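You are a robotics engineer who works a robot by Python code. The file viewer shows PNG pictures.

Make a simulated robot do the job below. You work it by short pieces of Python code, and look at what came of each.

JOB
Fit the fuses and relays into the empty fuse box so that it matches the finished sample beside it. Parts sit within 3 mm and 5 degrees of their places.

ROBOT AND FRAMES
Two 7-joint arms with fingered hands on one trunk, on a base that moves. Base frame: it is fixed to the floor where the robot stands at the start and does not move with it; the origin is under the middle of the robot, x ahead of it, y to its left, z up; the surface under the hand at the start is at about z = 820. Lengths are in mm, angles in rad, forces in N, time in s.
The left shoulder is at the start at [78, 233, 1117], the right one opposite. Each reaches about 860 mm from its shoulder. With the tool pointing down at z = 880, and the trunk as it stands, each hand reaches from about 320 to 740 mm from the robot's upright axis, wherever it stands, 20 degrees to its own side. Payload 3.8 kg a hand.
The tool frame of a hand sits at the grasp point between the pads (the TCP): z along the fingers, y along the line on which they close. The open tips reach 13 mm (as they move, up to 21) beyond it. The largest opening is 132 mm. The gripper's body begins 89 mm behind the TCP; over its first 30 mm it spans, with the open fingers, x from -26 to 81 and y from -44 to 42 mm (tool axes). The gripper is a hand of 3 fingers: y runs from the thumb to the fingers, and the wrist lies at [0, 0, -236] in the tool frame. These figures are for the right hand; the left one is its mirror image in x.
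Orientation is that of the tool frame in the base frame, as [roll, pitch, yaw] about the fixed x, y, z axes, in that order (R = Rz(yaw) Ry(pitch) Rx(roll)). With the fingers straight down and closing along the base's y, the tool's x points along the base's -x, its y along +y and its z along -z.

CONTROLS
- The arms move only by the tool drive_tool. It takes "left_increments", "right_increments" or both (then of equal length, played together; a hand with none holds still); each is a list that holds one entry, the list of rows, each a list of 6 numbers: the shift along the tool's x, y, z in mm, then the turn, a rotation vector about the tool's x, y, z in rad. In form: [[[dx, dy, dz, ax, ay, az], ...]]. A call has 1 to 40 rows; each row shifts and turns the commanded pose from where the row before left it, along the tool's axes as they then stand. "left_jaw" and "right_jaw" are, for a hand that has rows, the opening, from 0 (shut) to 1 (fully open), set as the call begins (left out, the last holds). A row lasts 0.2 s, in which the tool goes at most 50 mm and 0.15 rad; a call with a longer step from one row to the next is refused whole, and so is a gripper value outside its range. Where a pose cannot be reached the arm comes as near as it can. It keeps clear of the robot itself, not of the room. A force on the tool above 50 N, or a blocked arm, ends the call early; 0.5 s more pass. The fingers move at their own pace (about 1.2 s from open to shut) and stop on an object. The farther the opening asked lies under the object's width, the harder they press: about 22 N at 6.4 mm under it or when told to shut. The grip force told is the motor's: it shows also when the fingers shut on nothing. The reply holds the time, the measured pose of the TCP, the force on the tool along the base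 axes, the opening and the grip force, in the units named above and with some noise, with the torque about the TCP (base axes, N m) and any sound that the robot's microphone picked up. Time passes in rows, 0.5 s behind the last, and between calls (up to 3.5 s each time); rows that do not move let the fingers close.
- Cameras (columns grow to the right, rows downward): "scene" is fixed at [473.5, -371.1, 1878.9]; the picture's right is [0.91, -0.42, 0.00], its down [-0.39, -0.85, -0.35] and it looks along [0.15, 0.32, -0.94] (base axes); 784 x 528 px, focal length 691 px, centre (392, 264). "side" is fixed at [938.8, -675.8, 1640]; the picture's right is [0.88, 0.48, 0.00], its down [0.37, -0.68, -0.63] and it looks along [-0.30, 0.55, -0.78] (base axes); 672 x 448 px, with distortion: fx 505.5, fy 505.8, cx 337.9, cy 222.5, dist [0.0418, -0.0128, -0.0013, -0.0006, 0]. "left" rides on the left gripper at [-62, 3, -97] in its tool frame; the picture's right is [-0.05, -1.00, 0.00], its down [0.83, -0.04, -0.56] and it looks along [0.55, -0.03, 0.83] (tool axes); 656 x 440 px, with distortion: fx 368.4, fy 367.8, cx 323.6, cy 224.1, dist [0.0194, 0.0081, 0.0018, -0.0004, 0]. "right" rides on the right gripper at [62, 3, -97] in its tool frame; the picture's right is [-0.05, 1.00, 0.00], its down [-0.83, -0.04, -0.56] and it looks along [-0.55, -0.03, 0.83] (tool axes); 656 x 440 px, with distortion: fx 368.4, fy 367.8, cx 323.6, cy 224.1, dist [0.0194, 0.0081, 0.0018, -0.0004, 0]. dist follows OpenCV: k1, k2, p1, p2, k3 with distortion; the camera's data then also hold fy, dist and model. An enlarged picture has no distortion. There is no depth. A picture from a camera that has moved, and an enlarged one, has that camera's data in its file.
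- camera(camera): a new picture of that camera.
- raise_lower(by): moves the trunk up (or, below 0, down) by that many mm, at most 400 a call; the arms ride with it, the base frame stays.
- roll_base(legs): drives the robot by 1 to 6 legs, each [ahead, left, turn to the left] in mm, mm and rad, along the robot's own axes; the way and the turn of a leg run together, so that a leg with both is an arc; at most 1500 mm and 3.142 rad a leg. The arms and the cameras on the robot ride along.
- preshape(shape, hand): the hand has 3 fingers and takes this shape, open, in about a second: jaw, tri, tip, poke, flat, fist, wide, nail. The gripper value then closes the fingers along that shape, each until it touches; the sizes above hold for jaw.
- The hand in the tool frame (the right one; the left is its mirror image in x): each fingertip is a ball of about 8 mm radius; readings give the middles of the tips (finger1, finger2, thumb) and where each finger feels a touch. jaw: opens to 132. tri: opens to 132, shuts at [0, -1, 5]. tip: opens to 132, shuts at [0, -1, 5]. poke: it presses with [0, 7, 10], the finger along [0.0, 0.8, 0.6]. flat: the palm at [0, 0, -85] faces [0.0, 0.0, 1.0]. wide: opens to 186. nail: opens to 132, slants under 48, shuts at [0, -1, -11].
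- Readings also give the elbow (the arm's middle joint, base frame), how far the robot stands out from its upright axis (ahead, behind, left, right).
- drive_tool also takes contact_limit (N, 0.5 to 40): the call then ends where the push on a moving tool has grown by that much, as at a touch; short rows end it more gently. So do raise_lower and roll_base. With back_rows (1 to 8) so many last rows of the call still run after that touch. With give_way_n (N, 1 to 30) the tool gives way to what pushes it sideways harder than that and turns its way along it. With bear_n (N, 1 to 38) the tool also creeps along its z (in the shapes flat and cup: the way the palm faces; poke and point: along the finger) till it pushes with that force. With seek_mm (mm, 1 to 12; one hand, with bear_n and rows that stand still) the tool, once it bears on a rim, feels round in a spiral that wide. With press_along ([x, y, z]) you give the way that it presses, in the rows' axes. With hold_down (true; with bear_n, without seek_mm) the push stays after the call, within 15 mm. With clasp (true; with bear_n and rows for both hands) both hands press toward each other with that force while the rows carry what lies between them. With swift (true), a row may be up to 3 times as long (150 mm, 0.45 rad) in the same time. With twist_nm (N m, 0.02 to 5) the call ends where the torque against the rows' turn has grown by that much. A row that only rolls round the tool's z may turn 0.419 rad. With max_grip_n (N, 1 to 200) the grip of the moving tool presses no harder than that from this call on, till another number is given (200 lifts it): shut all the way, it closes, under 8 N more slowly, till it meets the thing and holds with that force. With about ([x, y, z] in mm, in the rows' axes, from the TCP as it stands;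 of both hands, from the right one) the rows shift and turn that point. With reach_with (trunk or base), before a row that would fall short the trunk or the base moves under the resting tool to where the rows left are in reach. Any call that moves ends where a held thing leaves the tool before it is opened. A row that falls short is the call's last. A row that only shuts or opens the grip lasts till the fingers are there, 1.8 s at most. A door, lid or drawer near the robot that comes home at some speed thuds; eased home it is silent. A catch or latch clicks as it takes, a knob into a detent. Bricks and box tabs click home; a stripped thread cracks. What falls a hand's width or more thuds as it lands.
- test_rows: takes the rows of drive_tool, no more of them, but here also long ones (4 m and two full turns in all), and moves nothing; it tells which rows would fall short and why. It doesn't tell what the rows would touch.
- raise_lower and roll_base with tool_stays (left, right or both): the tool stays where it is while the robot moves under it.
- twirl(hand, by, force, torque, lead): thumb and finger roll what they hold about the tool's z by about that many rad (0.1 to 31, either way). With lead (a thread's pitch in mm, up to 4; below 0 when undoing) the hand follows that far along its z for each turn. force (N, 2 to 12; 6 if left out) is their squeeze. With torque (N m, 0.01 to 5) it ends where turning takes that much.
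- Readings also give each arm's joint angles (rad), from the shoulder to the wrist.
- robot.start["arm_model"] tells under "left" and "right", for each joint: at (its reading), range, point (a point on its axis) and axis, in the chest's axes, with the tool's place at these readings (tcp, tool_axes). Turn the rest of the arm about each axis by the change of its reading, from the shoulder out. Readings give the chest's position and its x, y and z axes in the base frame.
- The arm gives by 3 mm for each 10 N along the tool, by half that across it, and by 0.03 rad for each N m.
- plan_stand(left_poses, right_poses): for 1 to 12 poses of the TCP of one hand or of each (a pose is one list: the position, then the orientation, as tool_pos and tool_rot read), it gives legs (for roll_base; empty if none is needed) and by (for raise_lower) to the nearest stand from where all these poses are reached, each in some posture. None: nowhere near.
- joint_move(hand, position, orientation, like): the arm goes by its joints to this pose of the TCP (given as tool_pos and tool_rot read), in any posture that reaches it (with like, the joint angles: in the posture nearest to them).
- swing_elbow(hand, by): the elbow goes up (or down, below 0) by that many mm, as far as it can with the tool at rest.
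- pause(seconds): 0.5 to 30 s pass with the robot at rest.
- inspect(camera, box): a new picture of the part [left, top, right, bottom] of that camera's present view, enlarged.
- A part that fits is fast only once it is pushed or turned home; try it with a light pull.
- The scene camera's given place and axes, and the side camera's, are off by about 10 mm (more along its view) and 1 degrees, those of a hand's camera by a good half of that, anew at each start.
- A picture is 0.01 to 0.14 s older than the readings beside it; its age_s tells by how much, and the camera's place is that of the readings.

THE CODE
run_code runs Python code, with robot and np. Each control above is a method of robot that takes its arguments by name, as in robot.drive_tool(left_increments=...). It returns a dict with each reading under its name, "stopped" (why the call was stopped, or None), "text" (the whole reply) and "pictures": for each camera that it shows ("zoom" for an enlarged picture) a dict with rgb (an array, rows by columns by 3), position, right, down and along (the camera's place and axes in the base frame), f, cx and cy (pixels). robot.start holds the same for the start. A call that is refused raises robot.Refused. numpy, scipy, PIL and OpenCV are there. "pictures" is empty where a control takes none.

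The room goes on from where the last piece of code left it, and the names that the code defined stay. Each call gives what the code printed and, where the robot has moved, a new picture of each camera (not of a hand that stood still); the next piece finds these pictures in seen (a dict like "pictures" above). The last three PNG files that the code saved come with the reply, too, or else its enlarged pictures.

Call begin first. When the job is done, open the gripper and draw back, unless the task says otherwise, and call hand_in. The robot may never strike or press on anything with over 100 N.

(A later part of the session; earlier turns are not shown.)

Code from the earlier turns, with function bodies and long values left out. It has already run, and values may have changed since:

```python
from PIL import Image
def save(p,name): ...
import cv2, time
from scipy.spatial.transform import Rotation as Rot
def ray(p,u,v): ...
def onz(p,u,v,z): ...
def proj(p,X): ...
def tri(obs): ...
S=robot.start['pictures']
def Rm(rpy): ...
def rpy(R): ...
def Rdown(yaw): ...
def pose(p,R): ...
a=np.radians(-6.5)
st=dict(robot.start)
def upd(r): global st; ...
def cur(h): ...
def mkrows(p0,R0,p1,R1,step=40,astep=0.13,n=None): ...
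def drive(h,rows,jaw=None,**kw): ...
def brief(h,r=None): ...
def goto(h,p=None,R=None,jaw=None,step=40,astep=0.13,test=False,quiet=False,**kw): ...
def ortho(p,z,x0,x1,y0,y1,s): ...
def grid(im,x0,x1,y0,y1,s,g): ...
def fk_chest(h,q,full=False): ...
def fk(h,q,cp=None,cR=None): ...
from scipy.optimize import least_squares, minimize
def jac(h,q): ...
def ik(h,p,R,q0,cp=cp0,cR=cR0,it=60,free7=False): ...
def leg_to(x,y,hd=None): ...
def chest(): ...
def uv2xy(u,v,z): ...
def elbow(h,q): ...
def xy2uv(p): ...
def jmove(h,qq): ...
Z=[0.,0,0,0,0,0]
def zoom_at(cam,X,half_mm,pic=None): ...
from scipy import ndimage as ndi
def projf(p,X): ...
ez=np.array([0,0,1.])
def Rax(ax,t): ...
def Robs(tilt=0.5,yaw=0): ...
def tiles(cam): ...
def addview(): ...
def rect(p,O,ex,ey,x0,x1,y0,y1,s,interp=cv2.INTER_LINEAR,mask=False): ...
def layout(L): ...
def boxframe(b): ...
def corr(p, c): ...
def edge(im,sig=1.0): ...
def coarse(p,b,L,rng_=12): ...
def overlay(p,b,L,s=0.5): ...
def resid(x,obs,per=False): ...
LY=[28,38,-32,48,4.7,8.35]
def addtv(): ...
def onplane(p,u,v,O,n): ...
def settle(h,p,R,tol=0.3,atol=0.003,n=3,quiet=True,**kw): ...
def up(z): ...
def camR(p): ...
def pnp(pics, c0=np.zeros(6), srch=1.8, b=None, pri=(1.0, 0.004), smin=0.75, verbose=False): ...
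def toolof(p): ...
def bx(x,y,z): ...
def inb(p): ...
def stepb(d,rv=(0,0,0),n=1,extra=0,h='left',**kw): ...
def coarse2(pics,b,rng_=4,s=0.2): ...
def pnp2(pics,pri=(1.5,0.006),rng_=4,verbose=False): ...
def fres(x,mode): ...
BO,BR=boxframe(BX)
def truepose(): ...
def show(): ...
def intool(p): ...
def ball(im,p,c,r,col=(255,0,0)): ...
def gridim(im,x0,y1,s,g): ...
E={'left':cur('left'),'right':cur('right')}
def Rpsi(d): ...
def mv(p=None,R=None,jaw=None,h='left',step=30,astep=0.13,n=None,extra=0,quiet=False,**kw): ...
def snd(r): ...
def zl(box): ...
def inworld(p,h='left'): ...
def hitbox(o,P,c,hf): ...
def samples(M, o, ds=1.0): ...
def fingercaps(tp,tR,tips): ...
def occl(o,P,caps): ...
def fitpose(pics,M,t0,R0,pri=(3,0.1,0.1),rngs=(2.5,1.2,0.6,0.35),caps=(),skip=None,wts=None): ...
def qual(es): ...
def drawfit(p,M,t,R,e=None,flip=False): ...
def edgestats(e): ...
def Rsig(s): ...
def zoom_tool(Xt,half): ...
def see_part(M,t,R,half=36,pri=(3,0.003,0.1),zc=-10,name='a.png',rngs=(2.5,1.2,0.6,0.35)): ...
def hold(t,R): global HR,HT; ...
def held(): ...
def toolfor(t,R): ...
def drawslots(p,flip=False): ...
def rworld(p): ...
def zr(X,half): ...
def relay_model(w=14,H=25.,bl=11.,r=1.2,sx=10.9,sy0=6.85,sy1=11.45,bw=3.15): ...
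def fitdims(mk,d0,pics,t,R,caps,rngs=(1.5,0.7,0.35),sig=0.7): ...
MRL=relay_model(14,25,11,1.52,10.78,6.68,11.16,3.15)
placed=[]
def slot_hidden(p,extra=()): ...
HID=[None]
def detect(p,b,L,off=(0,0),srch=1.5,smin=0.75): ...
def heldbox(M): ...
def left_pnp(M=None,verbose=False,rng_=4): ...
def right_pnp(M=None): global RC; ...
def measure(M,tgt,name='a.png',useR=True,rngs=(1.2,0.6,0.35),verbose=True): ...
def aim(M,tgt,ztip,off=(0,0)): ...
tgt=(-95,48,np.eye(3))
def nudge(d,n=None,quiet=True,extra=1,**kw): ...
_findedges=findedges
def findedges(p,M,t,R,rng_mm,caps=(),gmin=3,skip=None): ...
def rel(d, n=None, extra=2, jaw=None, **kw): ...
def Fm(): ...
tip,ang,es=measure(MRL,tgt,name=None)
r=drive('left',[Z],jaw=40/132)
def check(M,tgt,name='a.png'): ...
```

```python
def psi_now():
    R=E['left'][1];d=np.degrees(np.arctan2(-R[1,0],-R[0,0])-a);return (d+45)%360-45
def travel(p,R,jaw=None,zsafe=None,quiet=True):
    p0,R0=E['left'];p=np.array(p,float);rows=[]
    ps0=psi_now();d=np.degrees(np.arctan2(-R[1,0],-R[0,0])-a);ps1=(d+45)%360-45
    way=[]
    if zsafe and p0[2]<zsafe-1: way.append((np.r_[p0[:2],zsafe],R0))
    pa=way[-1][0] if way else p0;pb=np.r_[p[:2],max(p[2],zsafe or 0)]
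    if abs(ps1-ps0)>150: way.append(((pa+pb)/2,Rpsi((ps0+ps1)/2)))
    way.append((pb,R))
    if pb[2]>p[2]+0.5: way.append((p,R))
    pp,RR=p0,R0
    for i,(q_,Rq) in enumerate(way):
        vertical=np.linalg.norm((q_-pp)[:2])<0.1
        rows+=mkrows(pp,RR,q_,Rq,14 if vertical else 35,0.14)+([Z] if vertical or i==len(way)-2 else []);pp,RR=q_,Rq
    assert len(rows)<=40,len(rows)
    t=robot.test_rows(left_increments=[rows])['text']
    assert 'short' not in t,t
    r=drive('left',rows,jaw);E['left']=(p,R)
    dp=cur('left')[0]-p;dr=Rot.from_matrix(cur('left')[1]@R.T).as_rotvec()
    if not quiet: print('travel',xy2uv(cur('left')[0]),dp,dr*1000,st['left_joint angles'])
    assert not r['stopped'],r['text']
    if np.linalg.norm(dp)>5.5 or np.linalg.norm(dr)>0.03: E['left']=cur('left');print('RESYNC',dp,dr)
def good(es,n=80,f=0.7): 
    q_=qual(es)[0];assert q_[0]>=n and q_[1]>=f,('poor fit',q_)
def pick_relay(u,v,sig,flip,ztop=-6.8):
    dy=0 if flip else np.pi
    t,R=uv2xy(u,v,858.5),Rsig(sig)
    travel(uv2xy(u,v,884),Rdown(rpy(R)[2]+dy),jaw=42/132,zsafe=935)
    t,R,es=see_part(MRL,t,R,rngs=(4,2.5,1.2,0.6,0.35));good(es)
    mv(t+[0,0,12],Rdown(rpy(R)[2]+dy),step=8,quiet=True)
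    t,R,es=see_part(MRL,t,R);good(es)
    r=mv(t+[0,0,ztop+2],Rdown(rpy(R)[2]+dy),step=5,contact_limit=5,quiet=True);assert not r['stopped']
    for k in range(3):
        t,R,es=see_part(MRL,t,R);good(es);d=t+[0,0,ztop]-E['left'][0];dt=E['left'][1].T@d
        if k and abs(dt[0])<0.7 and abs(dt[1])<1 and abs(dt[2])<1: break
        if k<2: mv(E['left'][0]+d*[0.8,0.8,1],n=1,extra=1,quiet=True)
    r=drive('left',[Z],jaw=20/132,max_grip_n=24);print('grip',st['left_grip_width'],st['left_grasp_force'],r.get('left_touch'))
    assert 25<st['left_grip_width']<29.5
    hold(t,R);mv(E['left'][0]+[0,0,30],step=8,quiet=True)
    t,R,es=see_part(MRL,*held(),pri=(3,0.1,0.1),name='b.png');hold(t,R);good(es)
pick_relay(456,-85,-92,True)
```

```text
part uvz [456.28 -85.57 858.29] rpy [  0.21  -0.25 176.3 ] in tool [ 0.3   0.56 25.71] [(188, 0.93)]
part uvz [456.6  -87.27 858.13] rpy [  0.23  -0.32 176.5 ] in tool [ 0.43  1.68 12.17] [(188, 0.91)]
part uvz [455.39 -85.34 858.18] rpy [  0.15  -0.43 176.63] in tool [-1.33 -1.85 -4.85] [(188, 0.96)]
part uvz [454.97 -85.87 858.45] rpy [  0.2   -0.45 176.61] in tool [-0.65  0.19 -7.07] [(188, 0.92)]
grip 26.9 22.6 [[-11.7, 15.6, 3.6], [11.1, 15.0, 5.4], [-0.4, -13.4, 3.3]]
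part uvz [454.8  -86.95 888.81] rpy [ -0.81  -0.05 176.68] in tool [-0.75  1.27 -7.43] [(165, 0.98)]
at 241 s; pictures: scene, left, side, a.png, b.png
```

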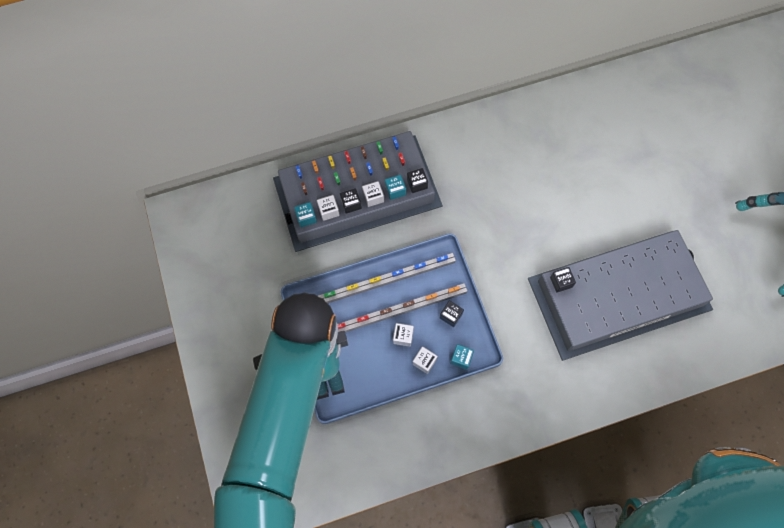

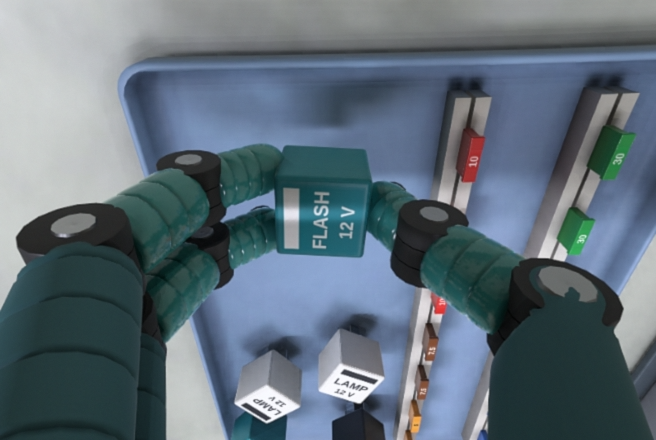

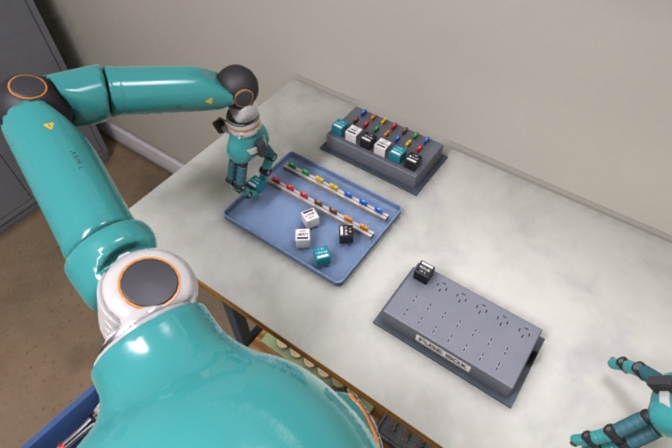

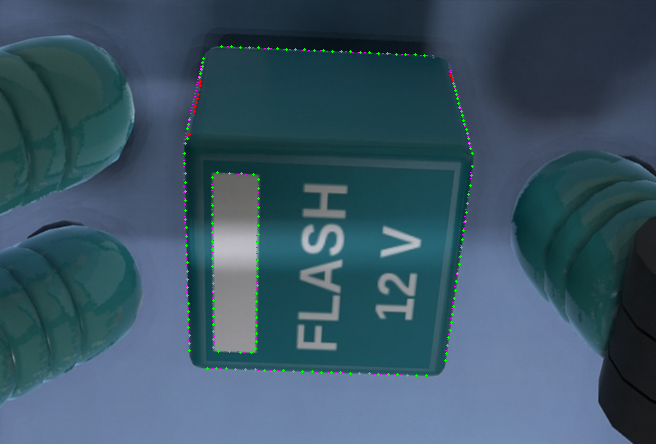

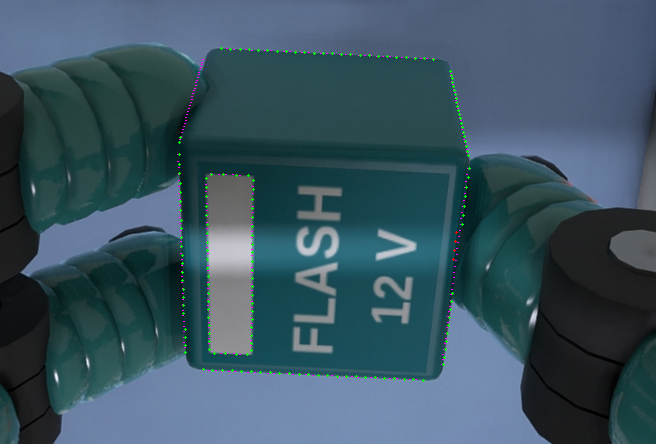

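```python
def approach(M,tgt):
    zs=940 if M is MRL else 925
    p,R=aim(M,tgt,30 if M is MRL else 22);travel(p,R,zsafe=zs)
    n,rms=left_pnp(M,rng_=6);assert n>=6 and rms<0.08
    mv(*aim(M,tgt,9),step=6,extra=1,quiet=True)
    tip,ang,es=measure(M,tgt,rngs=(2,1,0.5,0.35));good(es,40,0.6)
    mv(*aim(M,tgt,3.5),step=3,extra=1,quiet=True)
    tip,ang,es=measure(M,tgt);good(es,40,0.6)
    return tip,ang
def align(M,tgt,tip,tol=0.35,zin=-1.2,nmax=14):
    for k in range(nmax):
        e=np.abs(tip[:2]).max()
        if tip[2]<zin: return tip
        if e<tol or (tip[2]<-0.5 and e<0.6): d=[-0.4*tip[0],-0.4*tip[1],-max(1.3,min(2.5,tip[2]+0.8))]
        else: d=[-0.65*tip[0],-0.65*tip[1],0.9-tip[2] if tip[2]>0.15 else 0.8+max(0,Fm()[2])*0.4]
        r=rel(d);assert not r['stopped']
        print('  d',np.array(d),'F',Fm(),end='');tip,ang,es=measure(M,tgt);good(es,40,0.55)
        assert Fm()[2]<9
    raise Exception('not aligned')
def push(M,tgt,Fend,step=3,nmax=14):
    log=[]
    for k in range(nmax):
        r=rel([0,0,-step],n=int(np.ceil(step)));log.append(round(float(Fm()[2]),1));assert not r['stopped'],r['text']
        if Fm()[2]>Fend: break
    print('  push',log,Fm());return measure(M,tgt)
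def unload(pull=-2):
    log=[]
    for i in range(8):
        dz=np.clip((Fm()[2]-pull+1)*0.35,1.2,5);r=rel([0,0,dz]);log.append(round(float(Fm()[2]),1))
        if Fm()[2]<pull: break
    print('  unload',log)
def finish_relay(tgt):
    tip,ang,es=push(MRL,tgt,18.5)
    assert tip[2]<-10.7,'not home'
    unload();tip,ang,es=measure(MRL,tgt,name=None);assert tip[2]<-10.7,'came out'
    rel([0,0,-1.2]);drive('left',[Z],jaw=40/132);assert st['left_grip_width']>36
    left_pnp(MRL);mv(E['left'][0]+[0,0,30],step=8,quiet=True)
    placed.append(((tgt[0],tgt[1],12.5),(14,14,12.5)))
    left_pnp();right_pnp();return check(MRL,tgt,'b.png')
tgt=(-57,48,np.eye(3))
tip,ang=approach(MRL,tgt)
tip=align(MRL,tgt,tip)
```

```text
tip [-0.97 -0.99 10.04] ang [-0.58 -0.28 -0.26] inhand [-0.91  1.18 -7.68] q [(168, 0.97), (143, 0.87)] (11, np.float64(0.02)) (42, np.float64(0.039), [-0.16, -0.24, -0.22])
  tip [0.71 0.41 2.32] ang [-0.02 -0.64  0.23] inhand [-0.7   1.19 -7.61] q [(167, 0.85), (137, 0.81)] (8, np.float64(0.02)) (46, np.float64(0.044), [-0.11, 0.02, -0.02])
  d [-0.46 -0.27 -1.42] F [ 0.34  0.02 -0.39]  tip [0.68 0.38 2.48] ang [ 0.06 -0.75  0.23] inhand [-0.65  1.19 -7.54] q [(166, 0.87), (138, 0.82)] (10, np.float64(0.02)) (43, np.float64(0.041), [0.17, -0.01, -0.01])
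  d [-0.44 -0.25 -1.58] F [-0.38  0.19 -0.22]  tip [-0.38  0.92 -0.35] ang [ 0.02 -0.94  0.22] inhand [-0.58  1.18 -7.55] q [(165, 0.85), (117, 0.93)] (7, np.float64(0.021)) (42, np.float64(0.041), [-0.0, -0.01, 0.02])
  d [ 0.24 -0.6   0.8 ] F [-0.32 -0.28 -0.12]  tip [-0.53  0.15  0.83] ang [ 0.04 -0.85  0.24] inhand [-0.64  1.18 -7.59] q [(166, 0.85), (137, 0.77)] (9, np.float64(0.02)) (44, np.float64(0.041), [-0.03, -0.01, -0.02])
  d [ 0.34 -0.1   0.07] F [ 0.31  0.04 -0.61]  tip [-0.24 -1.07  1.07] ang [0.23 0.65 0.22] inhand [-1.17  1.17 -7.86] q [(168, 0.82), (139, 0.87)] (10, np.float64(0.02)) (42, np.float64(0.039), [0.02, 0.01, 0.0])
  d [ 0.15  0.7  -0.17] F [0.25 0.31 0.26]  tip [ 0.07 -0.08  0.98] ang [0.26 0.71 0.23] inhand [-1.15  1.16 -7.83] q [(167, 0.86), (139, 0.86)] (9, np.float64(0.022)) (42, np.float64(0.04), [0.01, 0.0, -0.0])
  d [-0.03  0.03 -1.78] F [ 0.19  0.35 -0.62]  tip [ 0.24  0.69 -0.21] ang [1.28 1.44 0.27] inhand [-1.41  0.34 -7.92] q [(169, 0.83), (112, 0.94)] (7, np.float64(0.022)) (46, np.float64(0.039), [-0.01, 0.01, 0.0])
  d [-0.15 -0.45  0.8 ] F [ 0.27 -0.19 -0.56]  tip [ 0.23  0.71 -0.17] ang [1.25 1.45 0.28] inhand [-1.45  0.35 -7.97] q [(170, 0.8), (114, 0.96)] (7, np.float64(0.02)) (42, np.float64(0.041), [-0.0, -0.02, 0.02])
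  d [-0.15 -0.46  0.8 ] F [-0.25 -0.14 -0.1 ]  tip [-0.06 -0.33  1.6 ] ang [1.12 0.9  0.38] inhand [-1.23  0.42 -7.7 ] q [(168, 0.88), (135, 0.93)] (10, np.float64(0.021)) (42, np.float64(0.04), [-0.01, 0.0, -0.03])
  d [ 0.02  0.13 -2.4 ] F [-0.35  0.38 -0.31]LEFT PNP POOR 2 0.015132030775798314
  tip [ 0.11 -0.02  1.41] ang [1.6  0.21 0.31] inhand [-0.97  0.41 -7.51] q [(166, 0.93), (74, 0.8)] (2, np.float64(0.015)) (50, np.float64(0.041), [-0.01, 0.0, -0.01])
  d [-0.05  0.01 -2.21] F [-0.19 -0.6   1.32]LEFT PNP POOR 2 0.01674225128433147
  tip [-0.   -0.03  1.48] ang [1.59 0.36 0.33] inhand [-0.95  0.41 -7.58] q [(167, 0.95), (66, 0.71)] (2, np.float64(0.017)) (46, np.float64(0.048), [0.13, -0.05, -0.02])
  d [ 0.    0.01 -2.28] F [-0.23 -0.25  4.04]LEFT PNP POOR 2 0.017703933598276957
  tip [-0.18 -0.01  1.54] ang [1.62 0.58 0.31] inhand [-0.91  0.42 -7.64] q [(166, 0.96), (56, 0.7)] (2, np.float64(0.018)) (44, np.float64(0.044), [0.13, -0.02, 0.08])
  d [ 0.07  0.01 -2.34] F [0.53 0.66 6.01]LEFT PNP POOR 2 0.01036572431143575
  tip [ 0.32 -0.2   1.87] ang [ 1.41 -0.43  0.31] inhand [-0.78  0.37 -7.96] q [(169, 0.93), (40, 0.53)] (2, np.float64(0.01)) (42, np.float64(0.045), [0.05, 0.0, 0.02])
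  d [-0.13  0.08 -2.5 ] F [0.31 0.24 7.81]LEFT PNP POOR 0 9
  tip [ 0.26 -0.17  2.25] ang [1.48 0.07 0.24] inhand [-1.02  0.36 -8.35] q [(170, 0.89), (36, 0.64)] (0, 9) (47, np.float64(0.043), [0.13, 0.12, -0.05])
  d [-0.1   0.07 -2.5 ] F [-0.23 -0.48 11.52]LEFT PNP POOR 0 9
  tip [ 0.21 -0.16  2.31] ang [ 1.03 -0.17  0.12] inhand [-0.83  0.66 -8.41] q [(170, 0.92), (34, 0.59)] (0, 9) (46, np.float64(0.04), [0.18, 0.0, 0.02])
Traceback (most recent call last):
  File "code54", line 43, in <module>
    tip=align(MRL,tgt,tip)
  File "code54", line 19, in align
    assert Fm()[2]<9
           ^^^^^^^^^
AssertionError
at 262 s; pictures: scene, left, side, a.png
```

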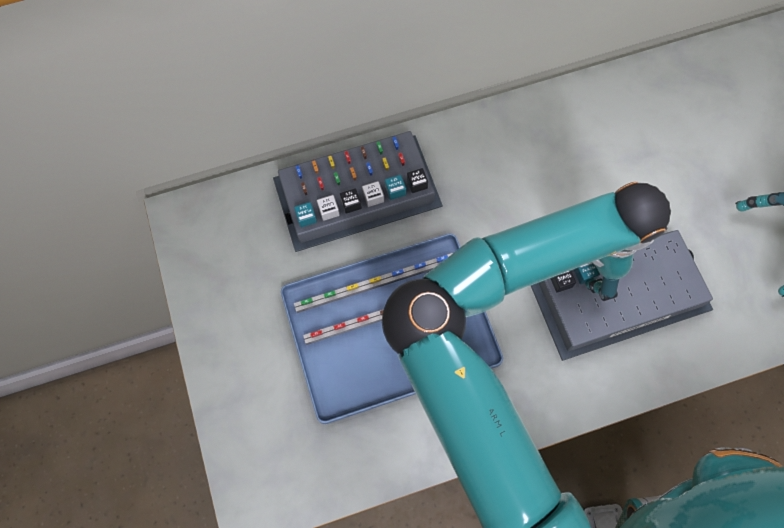

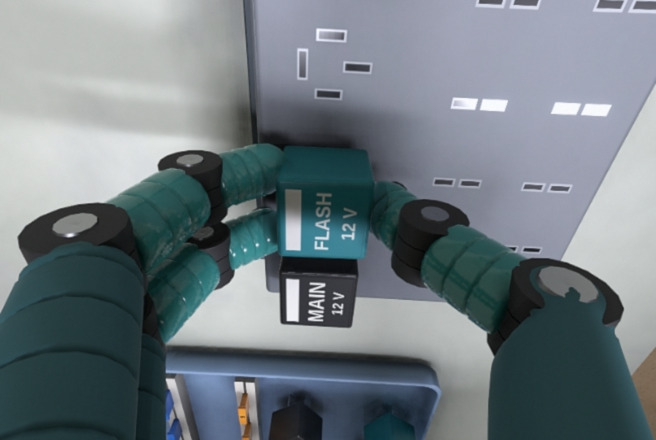

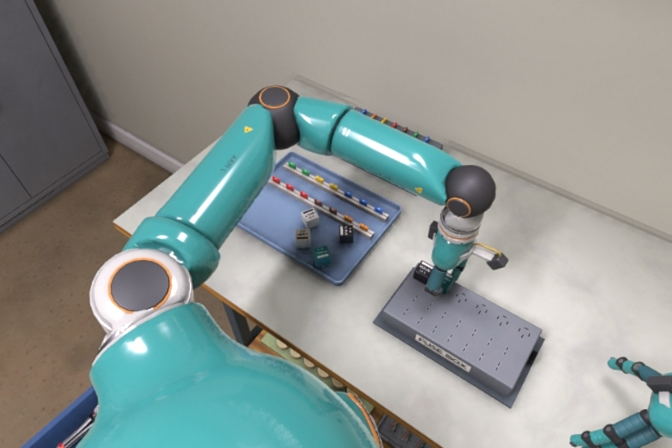

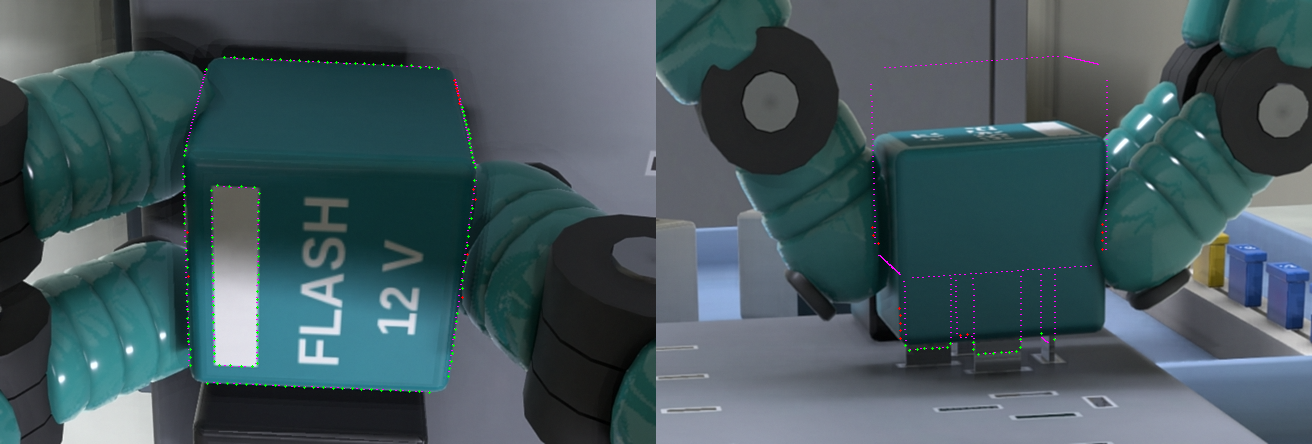

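```python
def coarse2(pics,b,rng_=4,s=0.2):
    O,R=boxframe(b);n=int(round(rng_/s));acc=np.zeros((2*n+1,2*n+1));cnt=0
    for p in pics:
        H,W=p['rgb'].shape[:2]
        for k,(x,y,o) in enumerate(layout(LY)):
            if HID[0] is not None and HID[0][k]: continue
            c=O+R[:,0]*x+R[:,1]*y;u,v=projf(p,c)[0]
            if not(0<u<W and 0<v<H): continue
            w,h=(5.,2.4) if o else (2.4,5. if k>=28 else 4.4)
            im,m=rect(p,c,R[:,0],R[:,1],-w-rng_,w+rng_,-h-rng_,h+rng_,s,mask=True)
            m&=~(im[...,1].astype(float)-im[...,0]>22)
            if m.mean()<0.6: continue
            Ed=np.minimum(edge(im,1.2),8).astype(np.float32);Ed[~ndi.binary_erosion(m,iterations=5,border_value=1)]=0
            Ed+=np.random.rand(*Ed.shape).astype(np.float32)*0.5
            T=np.zeros((Ed.shape[0]-2*n,Ed.shape[1]-2*n),np.float32);q=int(round(0.8/s));T[q:-q,q:-q]=1;T=ndi.gaussian_filter(T,1.)
            acc+=np.maximum(cv2.matchTemplate(Ed,T,cv2.TM_CCOEFF_NORMED),0)**3;cnt+=1
    j,i=np.unravel_index(acc.argmax(),acc.shape)
    return np.array([(i-n)*s,(n-j)*s]),acc.max()/max(cnt,1)
LT=[[0,0,250,168],[200,0,450,168],[406,0,656,168],[80,125,330,293],[380,125,630,293],[150,260,418,440]]
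def left_pnp(M=None,verbose=False,rng_=4):
    p0=inworld(S['left']);lay=layout(LY);ps=None
    for att in range(3):
        p0=inworld(S['left']);HID[0]=slot_hidden(p0,heldbox(M))
        uv=projf(p0,BO+lay[:,:1]*BR[:,0]+lay[:,1:2]*BR[:,1])[~HID[0]]
        if ps is None: ps=[zl(b) for b in LT if ((uv[:,0]>b[0])&(uv[:,0]<b[2])&(uv[:,1]>b[1])&(uv[:,1]<b[3])).any()]
        pw=[inworld(p) for p in ps]
        c,n,rms=pnp2(pw,rng_=rng_,pri=(2,0.005),verbose=verbose);HID[0]=None
        if n>=7 and rms<0.08: E['left']=toolof(corr(pw[0],c));return n,round(float(rms),3)
        if att==0: E['left']=(cur('left')[0],E['left'][1])
        else: E['left']=(cur('left')[0]+[0,0,1.5],cur('left')[1])
    raise Exception(('LEFT PNP POOR',n,rms))
def rel(d,n=None,extra=2,jaw=None,**kw):
    d=np.array(d,float);n=n or max(1,int(np.ceil(np.linalg.norm(d)/1.5)));f0=st['left_ft_force'][2];f0=f0 if abs(f0)>1.5 else 0
    row=[float(v) for v in E['left'][1].T@BR@d/n]+[0,0,0]
    r=drive('left',[row]*n+[Z]*extra,jaw,**kw);f1=st['left_ft_force'][2];f1=f1 if abs(f1)>1.5 else 0
    E['left']=(E['left'][0]+BR@d+ez*0.5*(f1-f0),E['left'][1])
    if np.linalg.norm(E['left'][0]-cur('left')[0])>4: E['left']=(cur('left')[0],E['left'][1])
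    return r
def fitpose(pics,M,t0,R0,pri=(3,0.1,0.1),rngs=(2.5,1.2,0.6,0.35),caps=(),skip=None,wts=None):
    x=np.zeros(6);pv=np.array([pri[0]]*3+[pri[1]]*2+[pri[2]])
    def ps(x): return t0+x[:3],R0@Rot.from_rotvec(x[3:]).as_matrix()
    for rg in rngs:
        es=[findedges(p,M,*ps(x),rg,caps,skip=skip) for p in pics];fs=max(0.08,rg/5)
        def f(x,split=False):
            t,R=ps(x);res=[((projf(p,t+e['P']@R.T)-e['uv'])*e['nm']).sum(1)/e['sc'] if len(e['P']) else np.zeros(0) for p,e in zip(pics,es)]
            if split: return res
            r_=np.concatenate(res);return np.concatenate([np.sign(r_)*fs*np.sqrt(np.log1p((r_/fs)**2)),x/pv*0.1])
        s=least_squares(f,x,x_scale=[1,1,1,.03,.03,.03]);x=s.x
    for e,r_ in zip(es,f(x,True)): e['res']=r_
    return (*ps(x),es)
E['left']=cur('left')
print(left_pnp(MRL,verbose=True,rng_=5))
tip,ang,es=measure(MRL,tgt,rngs=(2,1,0.5,0.35))
```

```text
pnp [-0.6  0.2] 0.04 12 0.022 [-0.01  0.29  0.68] [ 4.1  0.2 -0.8]
(12, 0.022)
  tip [ 0.01  0.01 -6.16] ang [0.99 0.59 0.17] inhand [-1.29  0.64 -8.8 ] q [(171, 0.87), (69, 1.0)] (12, 0.022) (46, np.float64(0.04), [-0.01, -0.0, -0.0])
at 262 s; pictures: a.png
```

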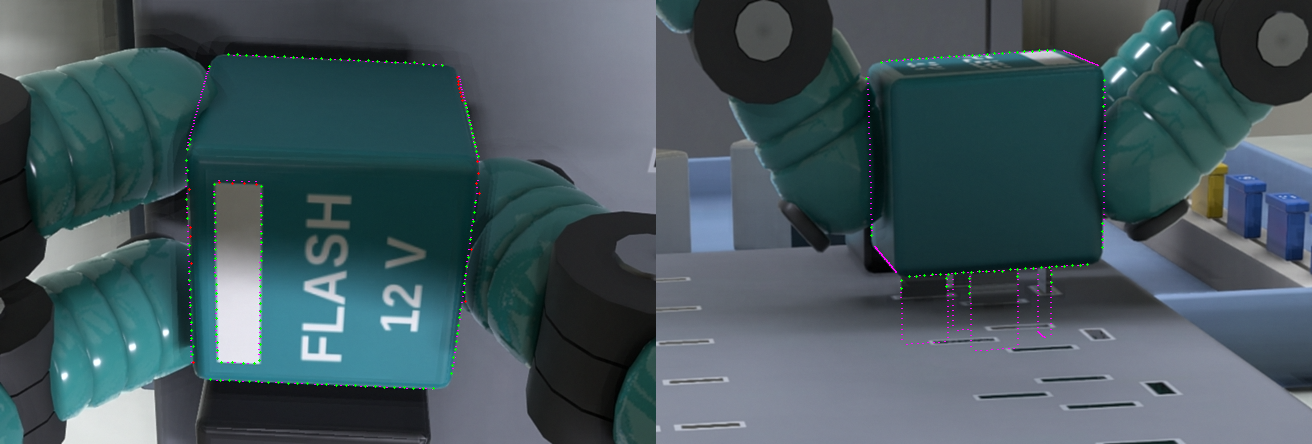

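```python
finish_relay(tgt)
```

```text
push [14.6, 14.6, 20.5] [-2.28 -1.11 20.46]
  tip [ -0.05   0.   -11.31] ang [-0.05  0.29  0.23] inhand [-1.06  1.28 -9.75] q [(171, 0.88), (36, 0.89)] (11, 0.022) (45, np.float64(0.036), [0.5, 0.35, 0.1])
  unload [10.1, 2.8, 0.6, -3.3]
  tip [  1.24  -0.09 -10.07] ang [-0.02 -0.8   0.08] inhand [-1.8   1.02 -9.34] q [(172, 0.74), (59, 0.76)] (11, 0.023) (43, np.float64(0.044), [-1.14, -0.23, -0.36])
Traceback (most recent call last):
  File "code56", line 1, in <module>
    finish_relay(tgt)
    ~~~~~~~~~~~~^^^^^
  File "code54", line 36, in finish_relay
    unload();tip,ang,es=measure(MRL,tgt,name=None);assert tip[2]<-10.7,'came out'
                                                          ^^^^^^^^^^^^
AssertionError: came out
at 270 s; pictures: scene, left, side, a.png
```

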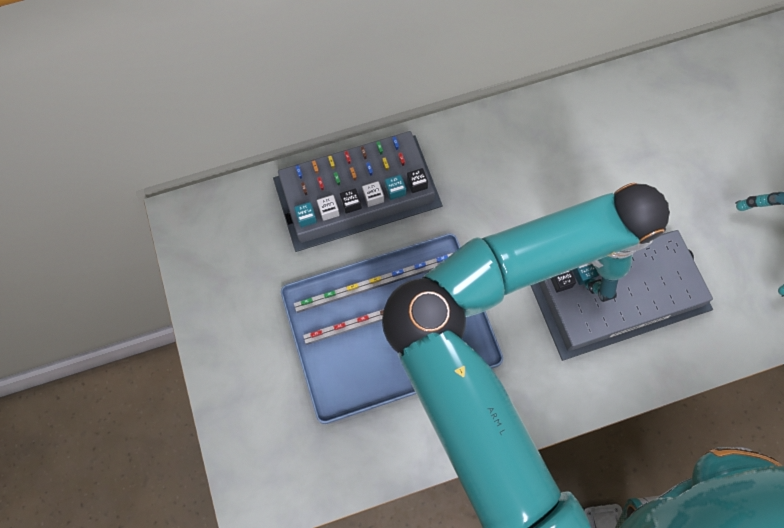

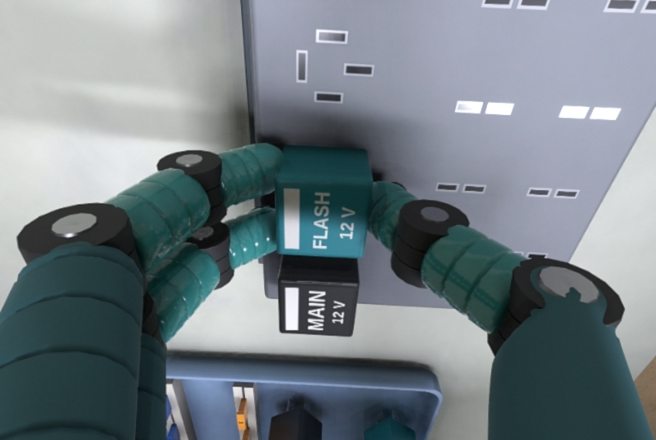

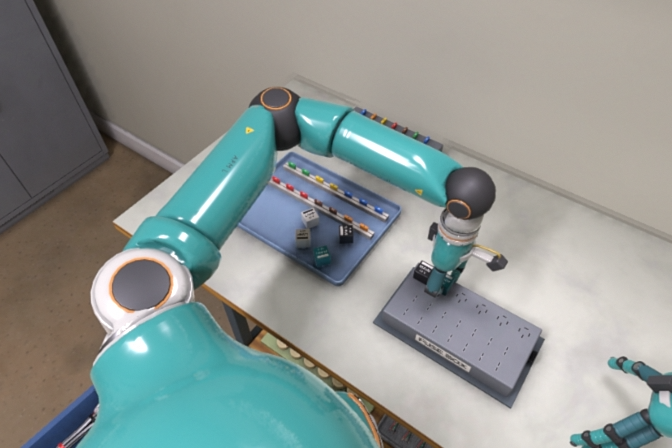

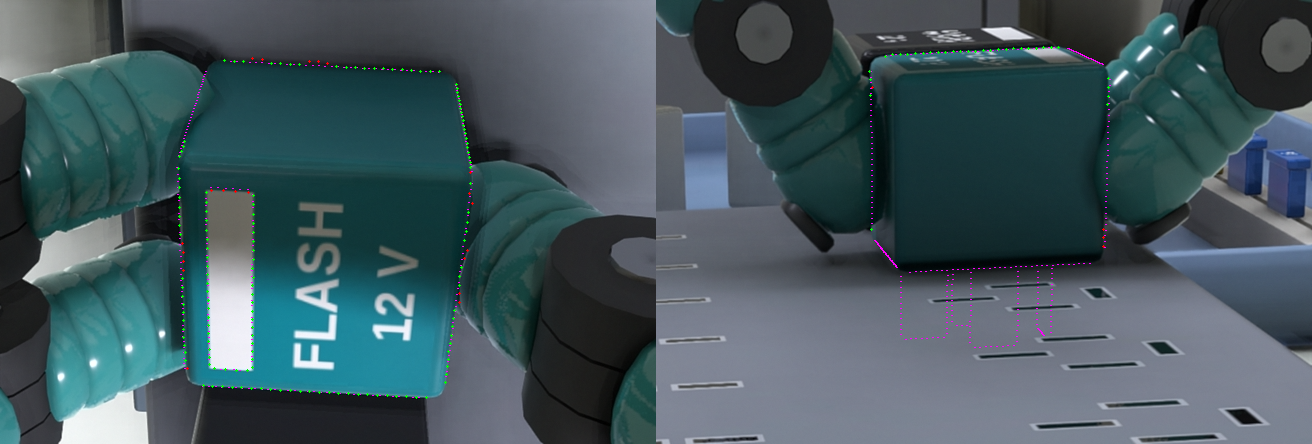

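```python
check(MRL,tgt)
rel([0,0,-1.2]);drive('left',[Z],jaw=40/132);print(st['left_grip_width'])
left_pnp(MRL);mv(E['left'][0]+[0,0,30],step=8,quiet=True)
placed.append(((tgt[0],tgt[1],12.5),(14,14,12.5)))
print(left_pnp(),right_pnp());check(MRL,tgt,'b.png')
```

```text
seat [0.18 0.   0.16] ang [ 0.   -1.29  0.06] [(171, 0.77), (36, 0.89)]
40.7
(18, 0.022) (43, np.float64(0.041), [0.07, -0.28, 0.24])
  seat [ 0.08  0.05 -0.17] ang [-0.18  0.14  0.17] [(188, 0.86), (66, 0.95)]
at 273 s; pictures: scene, left, side, a.png, b.png
```

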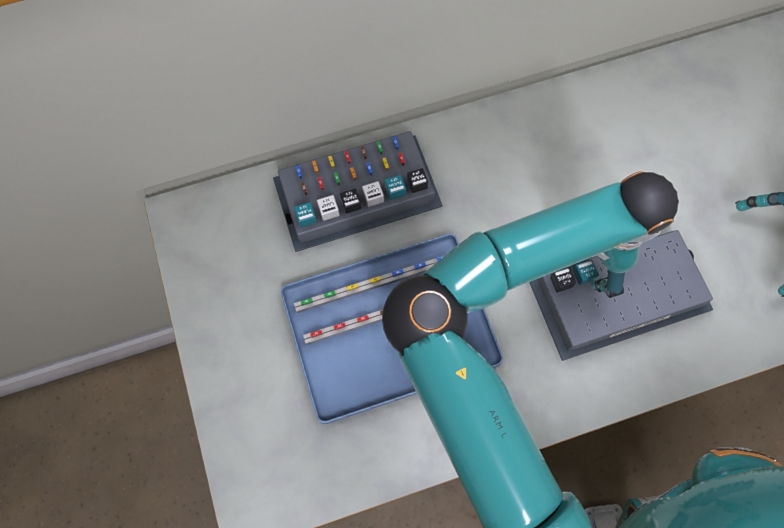

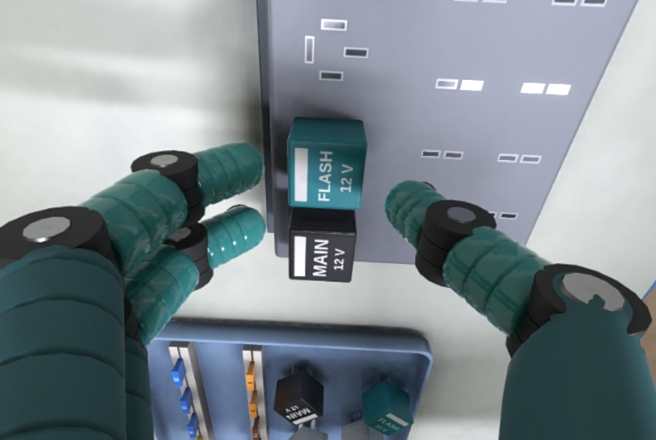

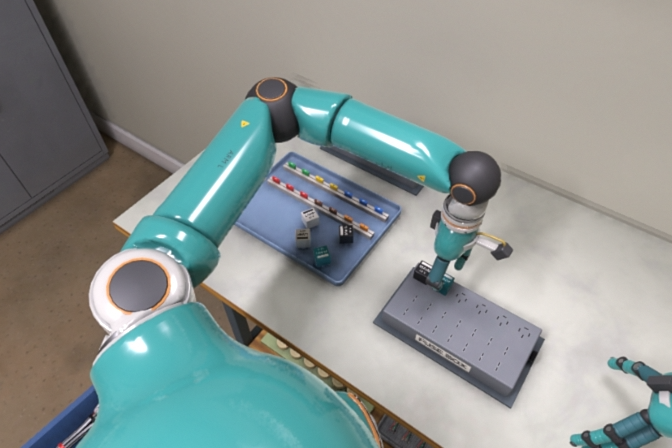

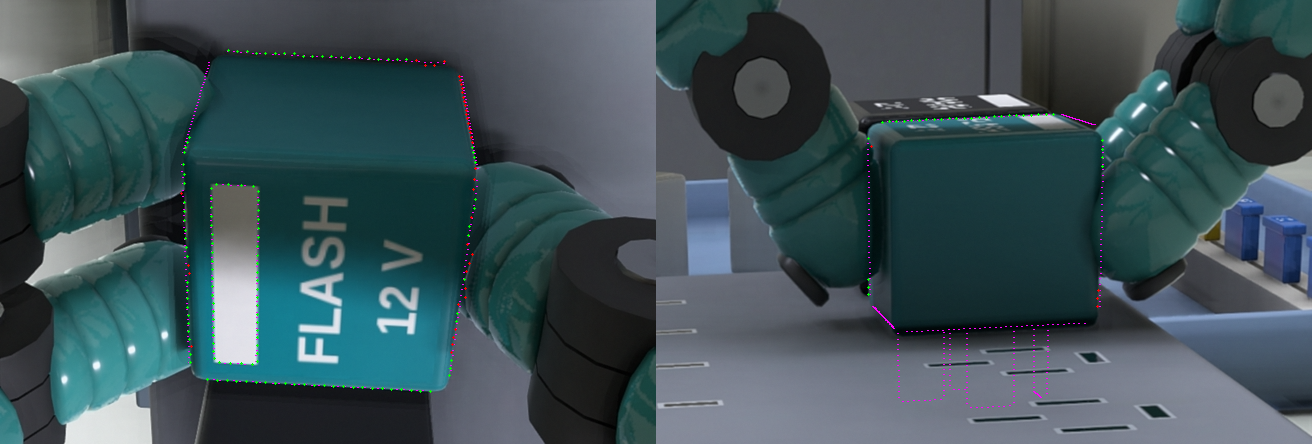

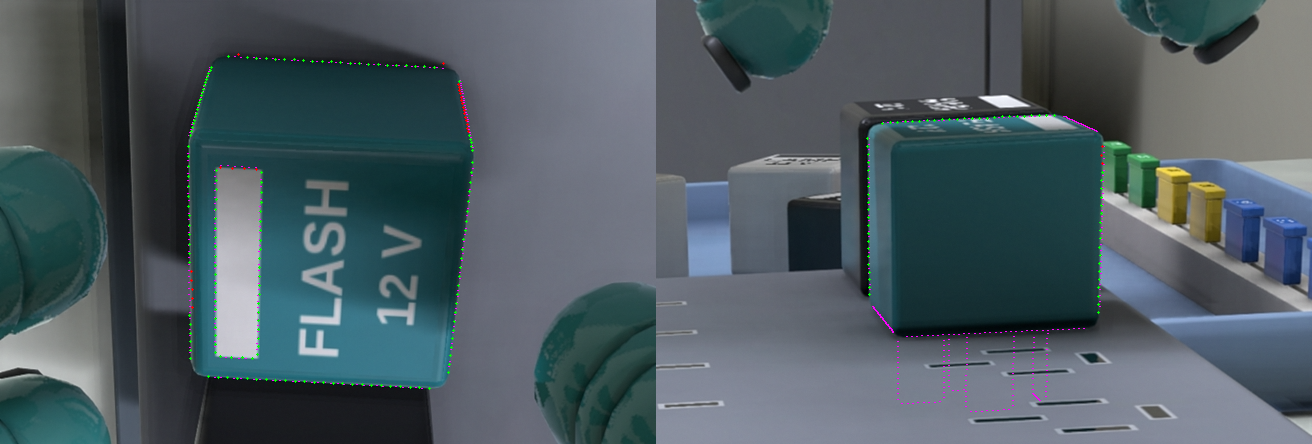

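```python
def finish_relay(tgt):
    tip,ang,es=push(MRL,tgt,18.5)
    assert tip[2]<-10.5,'not home'
    unload();left_pnp(MRL);right_pnp(MRL);d,ang=check(MRL,tgt);assert d[2]<0.8,'came out'
    rel([0,0,-1.2]);drive('left',[Z],jaw=40/132);assert st['left_grip_width']>36
    left_pnp(MRL);mv(E['left'][0]+[0,0,30],step=8,quiet=True)
    placed.append(((tgt[0],tgt[1],12.5),(14,14,12.5)))
    left_pnp();right_pnp();return check(MRL,tgt,'b.png')
def measure(M,tgt,name='a.png',useR=True,rngs=(1.2,0.6,0.35),verbose=True,pri=(1,0.004,0.01)):
    isr=M is MRL;Ht=36 if isr else FH;zc=-12 if isr else -7
    ql=left_pnp(M);t,R=held();tp,tR=E['left'];caps=fingercaps(tp,tR,st['left_fingertips'])
    pics=[inworld(zoom_tool(tR.T@(t+R@[0,0,zc]-tp),36 if isr else 20))];qr=None
    if useR: qr=right_pnp(M);pics.append(zr(t+R@[0,0,-Ht/2-2],45 if isr else 26))
    t,R,es=fitpose(pics,M,t,R,pri=pri,caps=caps,rngs=rngs);hold(t,R)
    tip=inb(t+R@[0,0,-Ht])-[tgt[0],tgt[1],0];ang=np.degrees(Rot.from_matrix(BR.T@R@tgt[2].T).as_rotvec())
    if verbose: print('  tip',tip,'ang',ang,'inhand',HT,'q',qual(es),ql[0],qr and qr[0])
    if name: Image.fromarray(np.hstack([drawfit(p,M,t,R,e,flip=i==1) for i,(p,e) in enumerate(zip(pics,es))])).save(name)
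    return tip,ang,es
pick_relay(584.5,-70,152,True,ztop=-5)
tgt=(-19,48,np.eye(3))
tip,ang=approach(MRL,tgt)
```

```text
part uvz [583.46 -71.02 858.07] rpy [-0.1  -0.15 62.38] in tool [ 1.39  0.44 25.93] [(188, 0.86)]
part uvz [584.39 -69.75 859.11] rpy [-0.11 -0.29 62.27] in tool [-1.56 -0.23 10.96] [(188, 0.84)]
part uvz [583.51 -70.65 859.05] rpy [-0.16 -0.42 62.14] in tool [ 1.21  0.36 -2.94] [(188, 0.84)]
part uvz [584.07 -70.74 858.6 ] rpy [-0.15 -0.47 62.14] in tool [ 0.07 -0.46 -4.55] [(188, 0.83)]
grip 26.2 22.0 [[-11.5, 14.9, 4.5], [12.9, 14.7, 4.4], [-0.5, -12.5, 2.4]]
part uvz [582.35 -69.87 888.89] rpy [-0.95 -0.63 62.24] in tool [ 0.09  1.46 -4.84] [(156, 0.94)]
  tip [-0.34  0.6  10.14] ang [-0.16  0.46  0.13] inhand [-0.28  1.55 -5.13] q [(159, 0.94), (139, 0.78)] 16 42
  tip [1.25 0.44 2.29] ang [-0.1   0.59  0.14] inhand [-0.34  1.55 -5.18] q [(159, 0.94), (132, 0.81)] 15 41
at 288 s; pictures: scene, left, side, b.png, a.png
```

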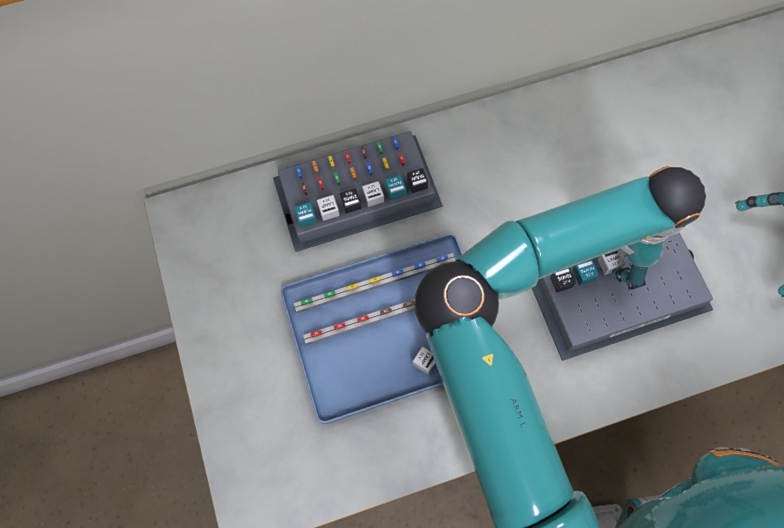

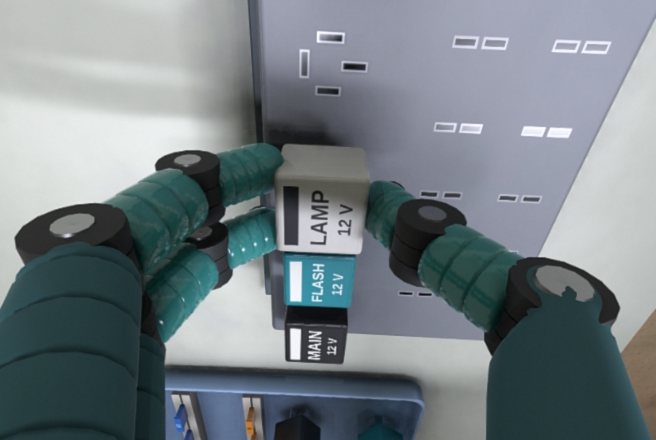

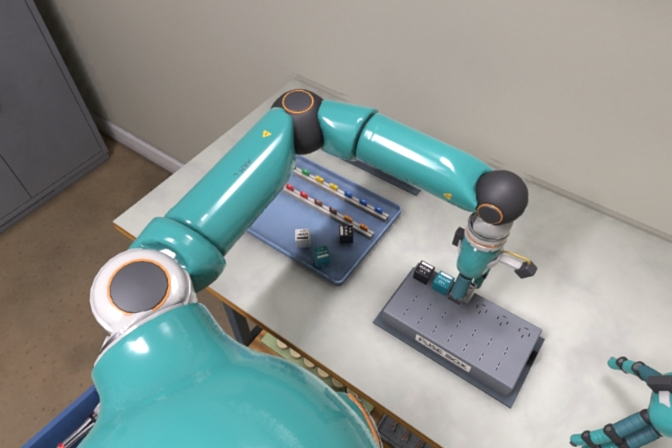

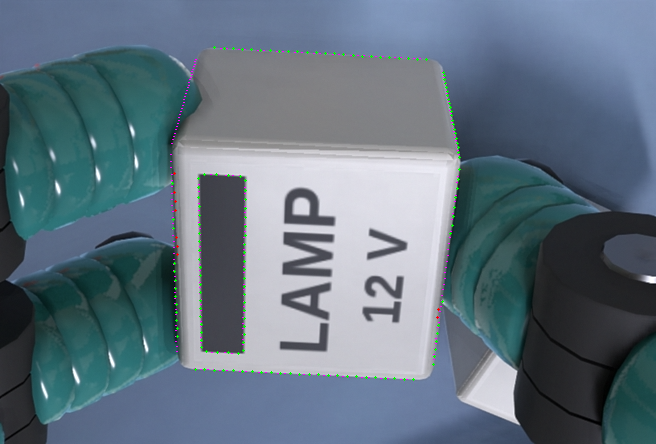

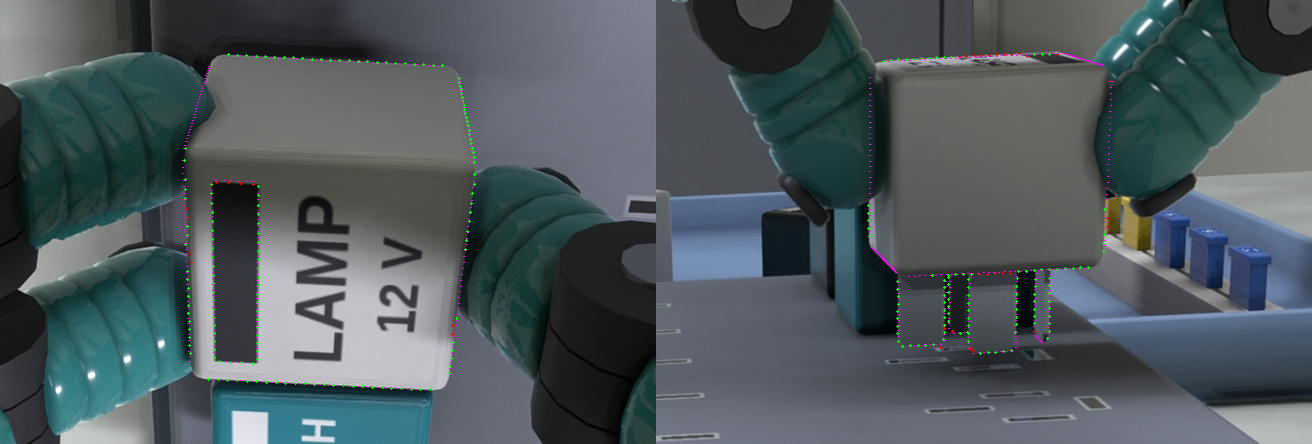

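```python
def align(M,tgt,tip,tol=0.4,zin=-1.2,nmax=14):
    for k in range(nmax):
        e=np.abs(tip[:2]).max()
        if tip[2]<zin: return tip
        if e<tol or (tip[2]<-0.5 and e<0.65): d=[-0.4*tip[0],-0.4*tip[1],-max(1.3,min(2.3,tip[2]+0.8))]
        else: d=[-0.65*tip[0],-0.65*tip[1],1.0-tip[2] if tip[2]>0.15 else 0.9+max(0,Fm()[2])*0.4]
        r=rel(d);assert not r['stopped']
        print('  d',np.array(d),'F',Fm(),end='');tip,ang,es=measure(M,tgt);good(es,40,0.55)
        assert Fm()[2]<7
    raise Exception('not aligned')
tip=align(MRL,tgt,tip)
finish_relay(tgt)
```

```text
d [-0.81 -0.29 -1.29] F [-0.21 -0.53 -0.51]  tip [ 0.23 -0.13  1.  ] ang [0.25 0.38 0.02] inhand [-0.36  1.39 -5.27] q [(155, 0.95), (133, 0.8)] 16 42
  d [-0.09  0.05 -1.8 ] F [ 0.09  0.18 -0.38]  tip [ 0.14  0.16 -0.55] ang [0.25 0.34 0.04] inhand [-0.37  1.39 -5.3 ] q [(155, 0.95), (112, 0.86)] 14 44
  d [-0.06 -0.06 -1.3 ] F [-0.08  0.97  0.77]  tip [-0.03 -0.01 -1.86] ang [0.71 0.43 0.02] inhand [-0.37  1.38 -5.39] q [(155, 0.95), (102, 0.85)] 15 44
  push [2.1, 5.4, 8.5, 12.2, 12.6, 14.1, 19.8] [-3.72  0.08 19.79]
  tip [ -1.     0.43 -12.66] ang [ 0.4   0.14 -0.37] inhand [ 0.95  1.9  -5.99] q [(126, 0.75), (33, 0.39)] 17 41
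  unload [10.3, 2.4, -2.0, -4.3]
  seat [ 0.16  0.06 -0.2 ] ang [-0.06  0.33  0.06] [(159, 0.96), (37, 0.95)]
  seat [ 0.13  0.08 -0.19] ang [-0.2   0.25  0.09] [(188, 0.97), (66, 0.77)]
at 306 s; pictures: scene, left, side, a.png, b.png
```

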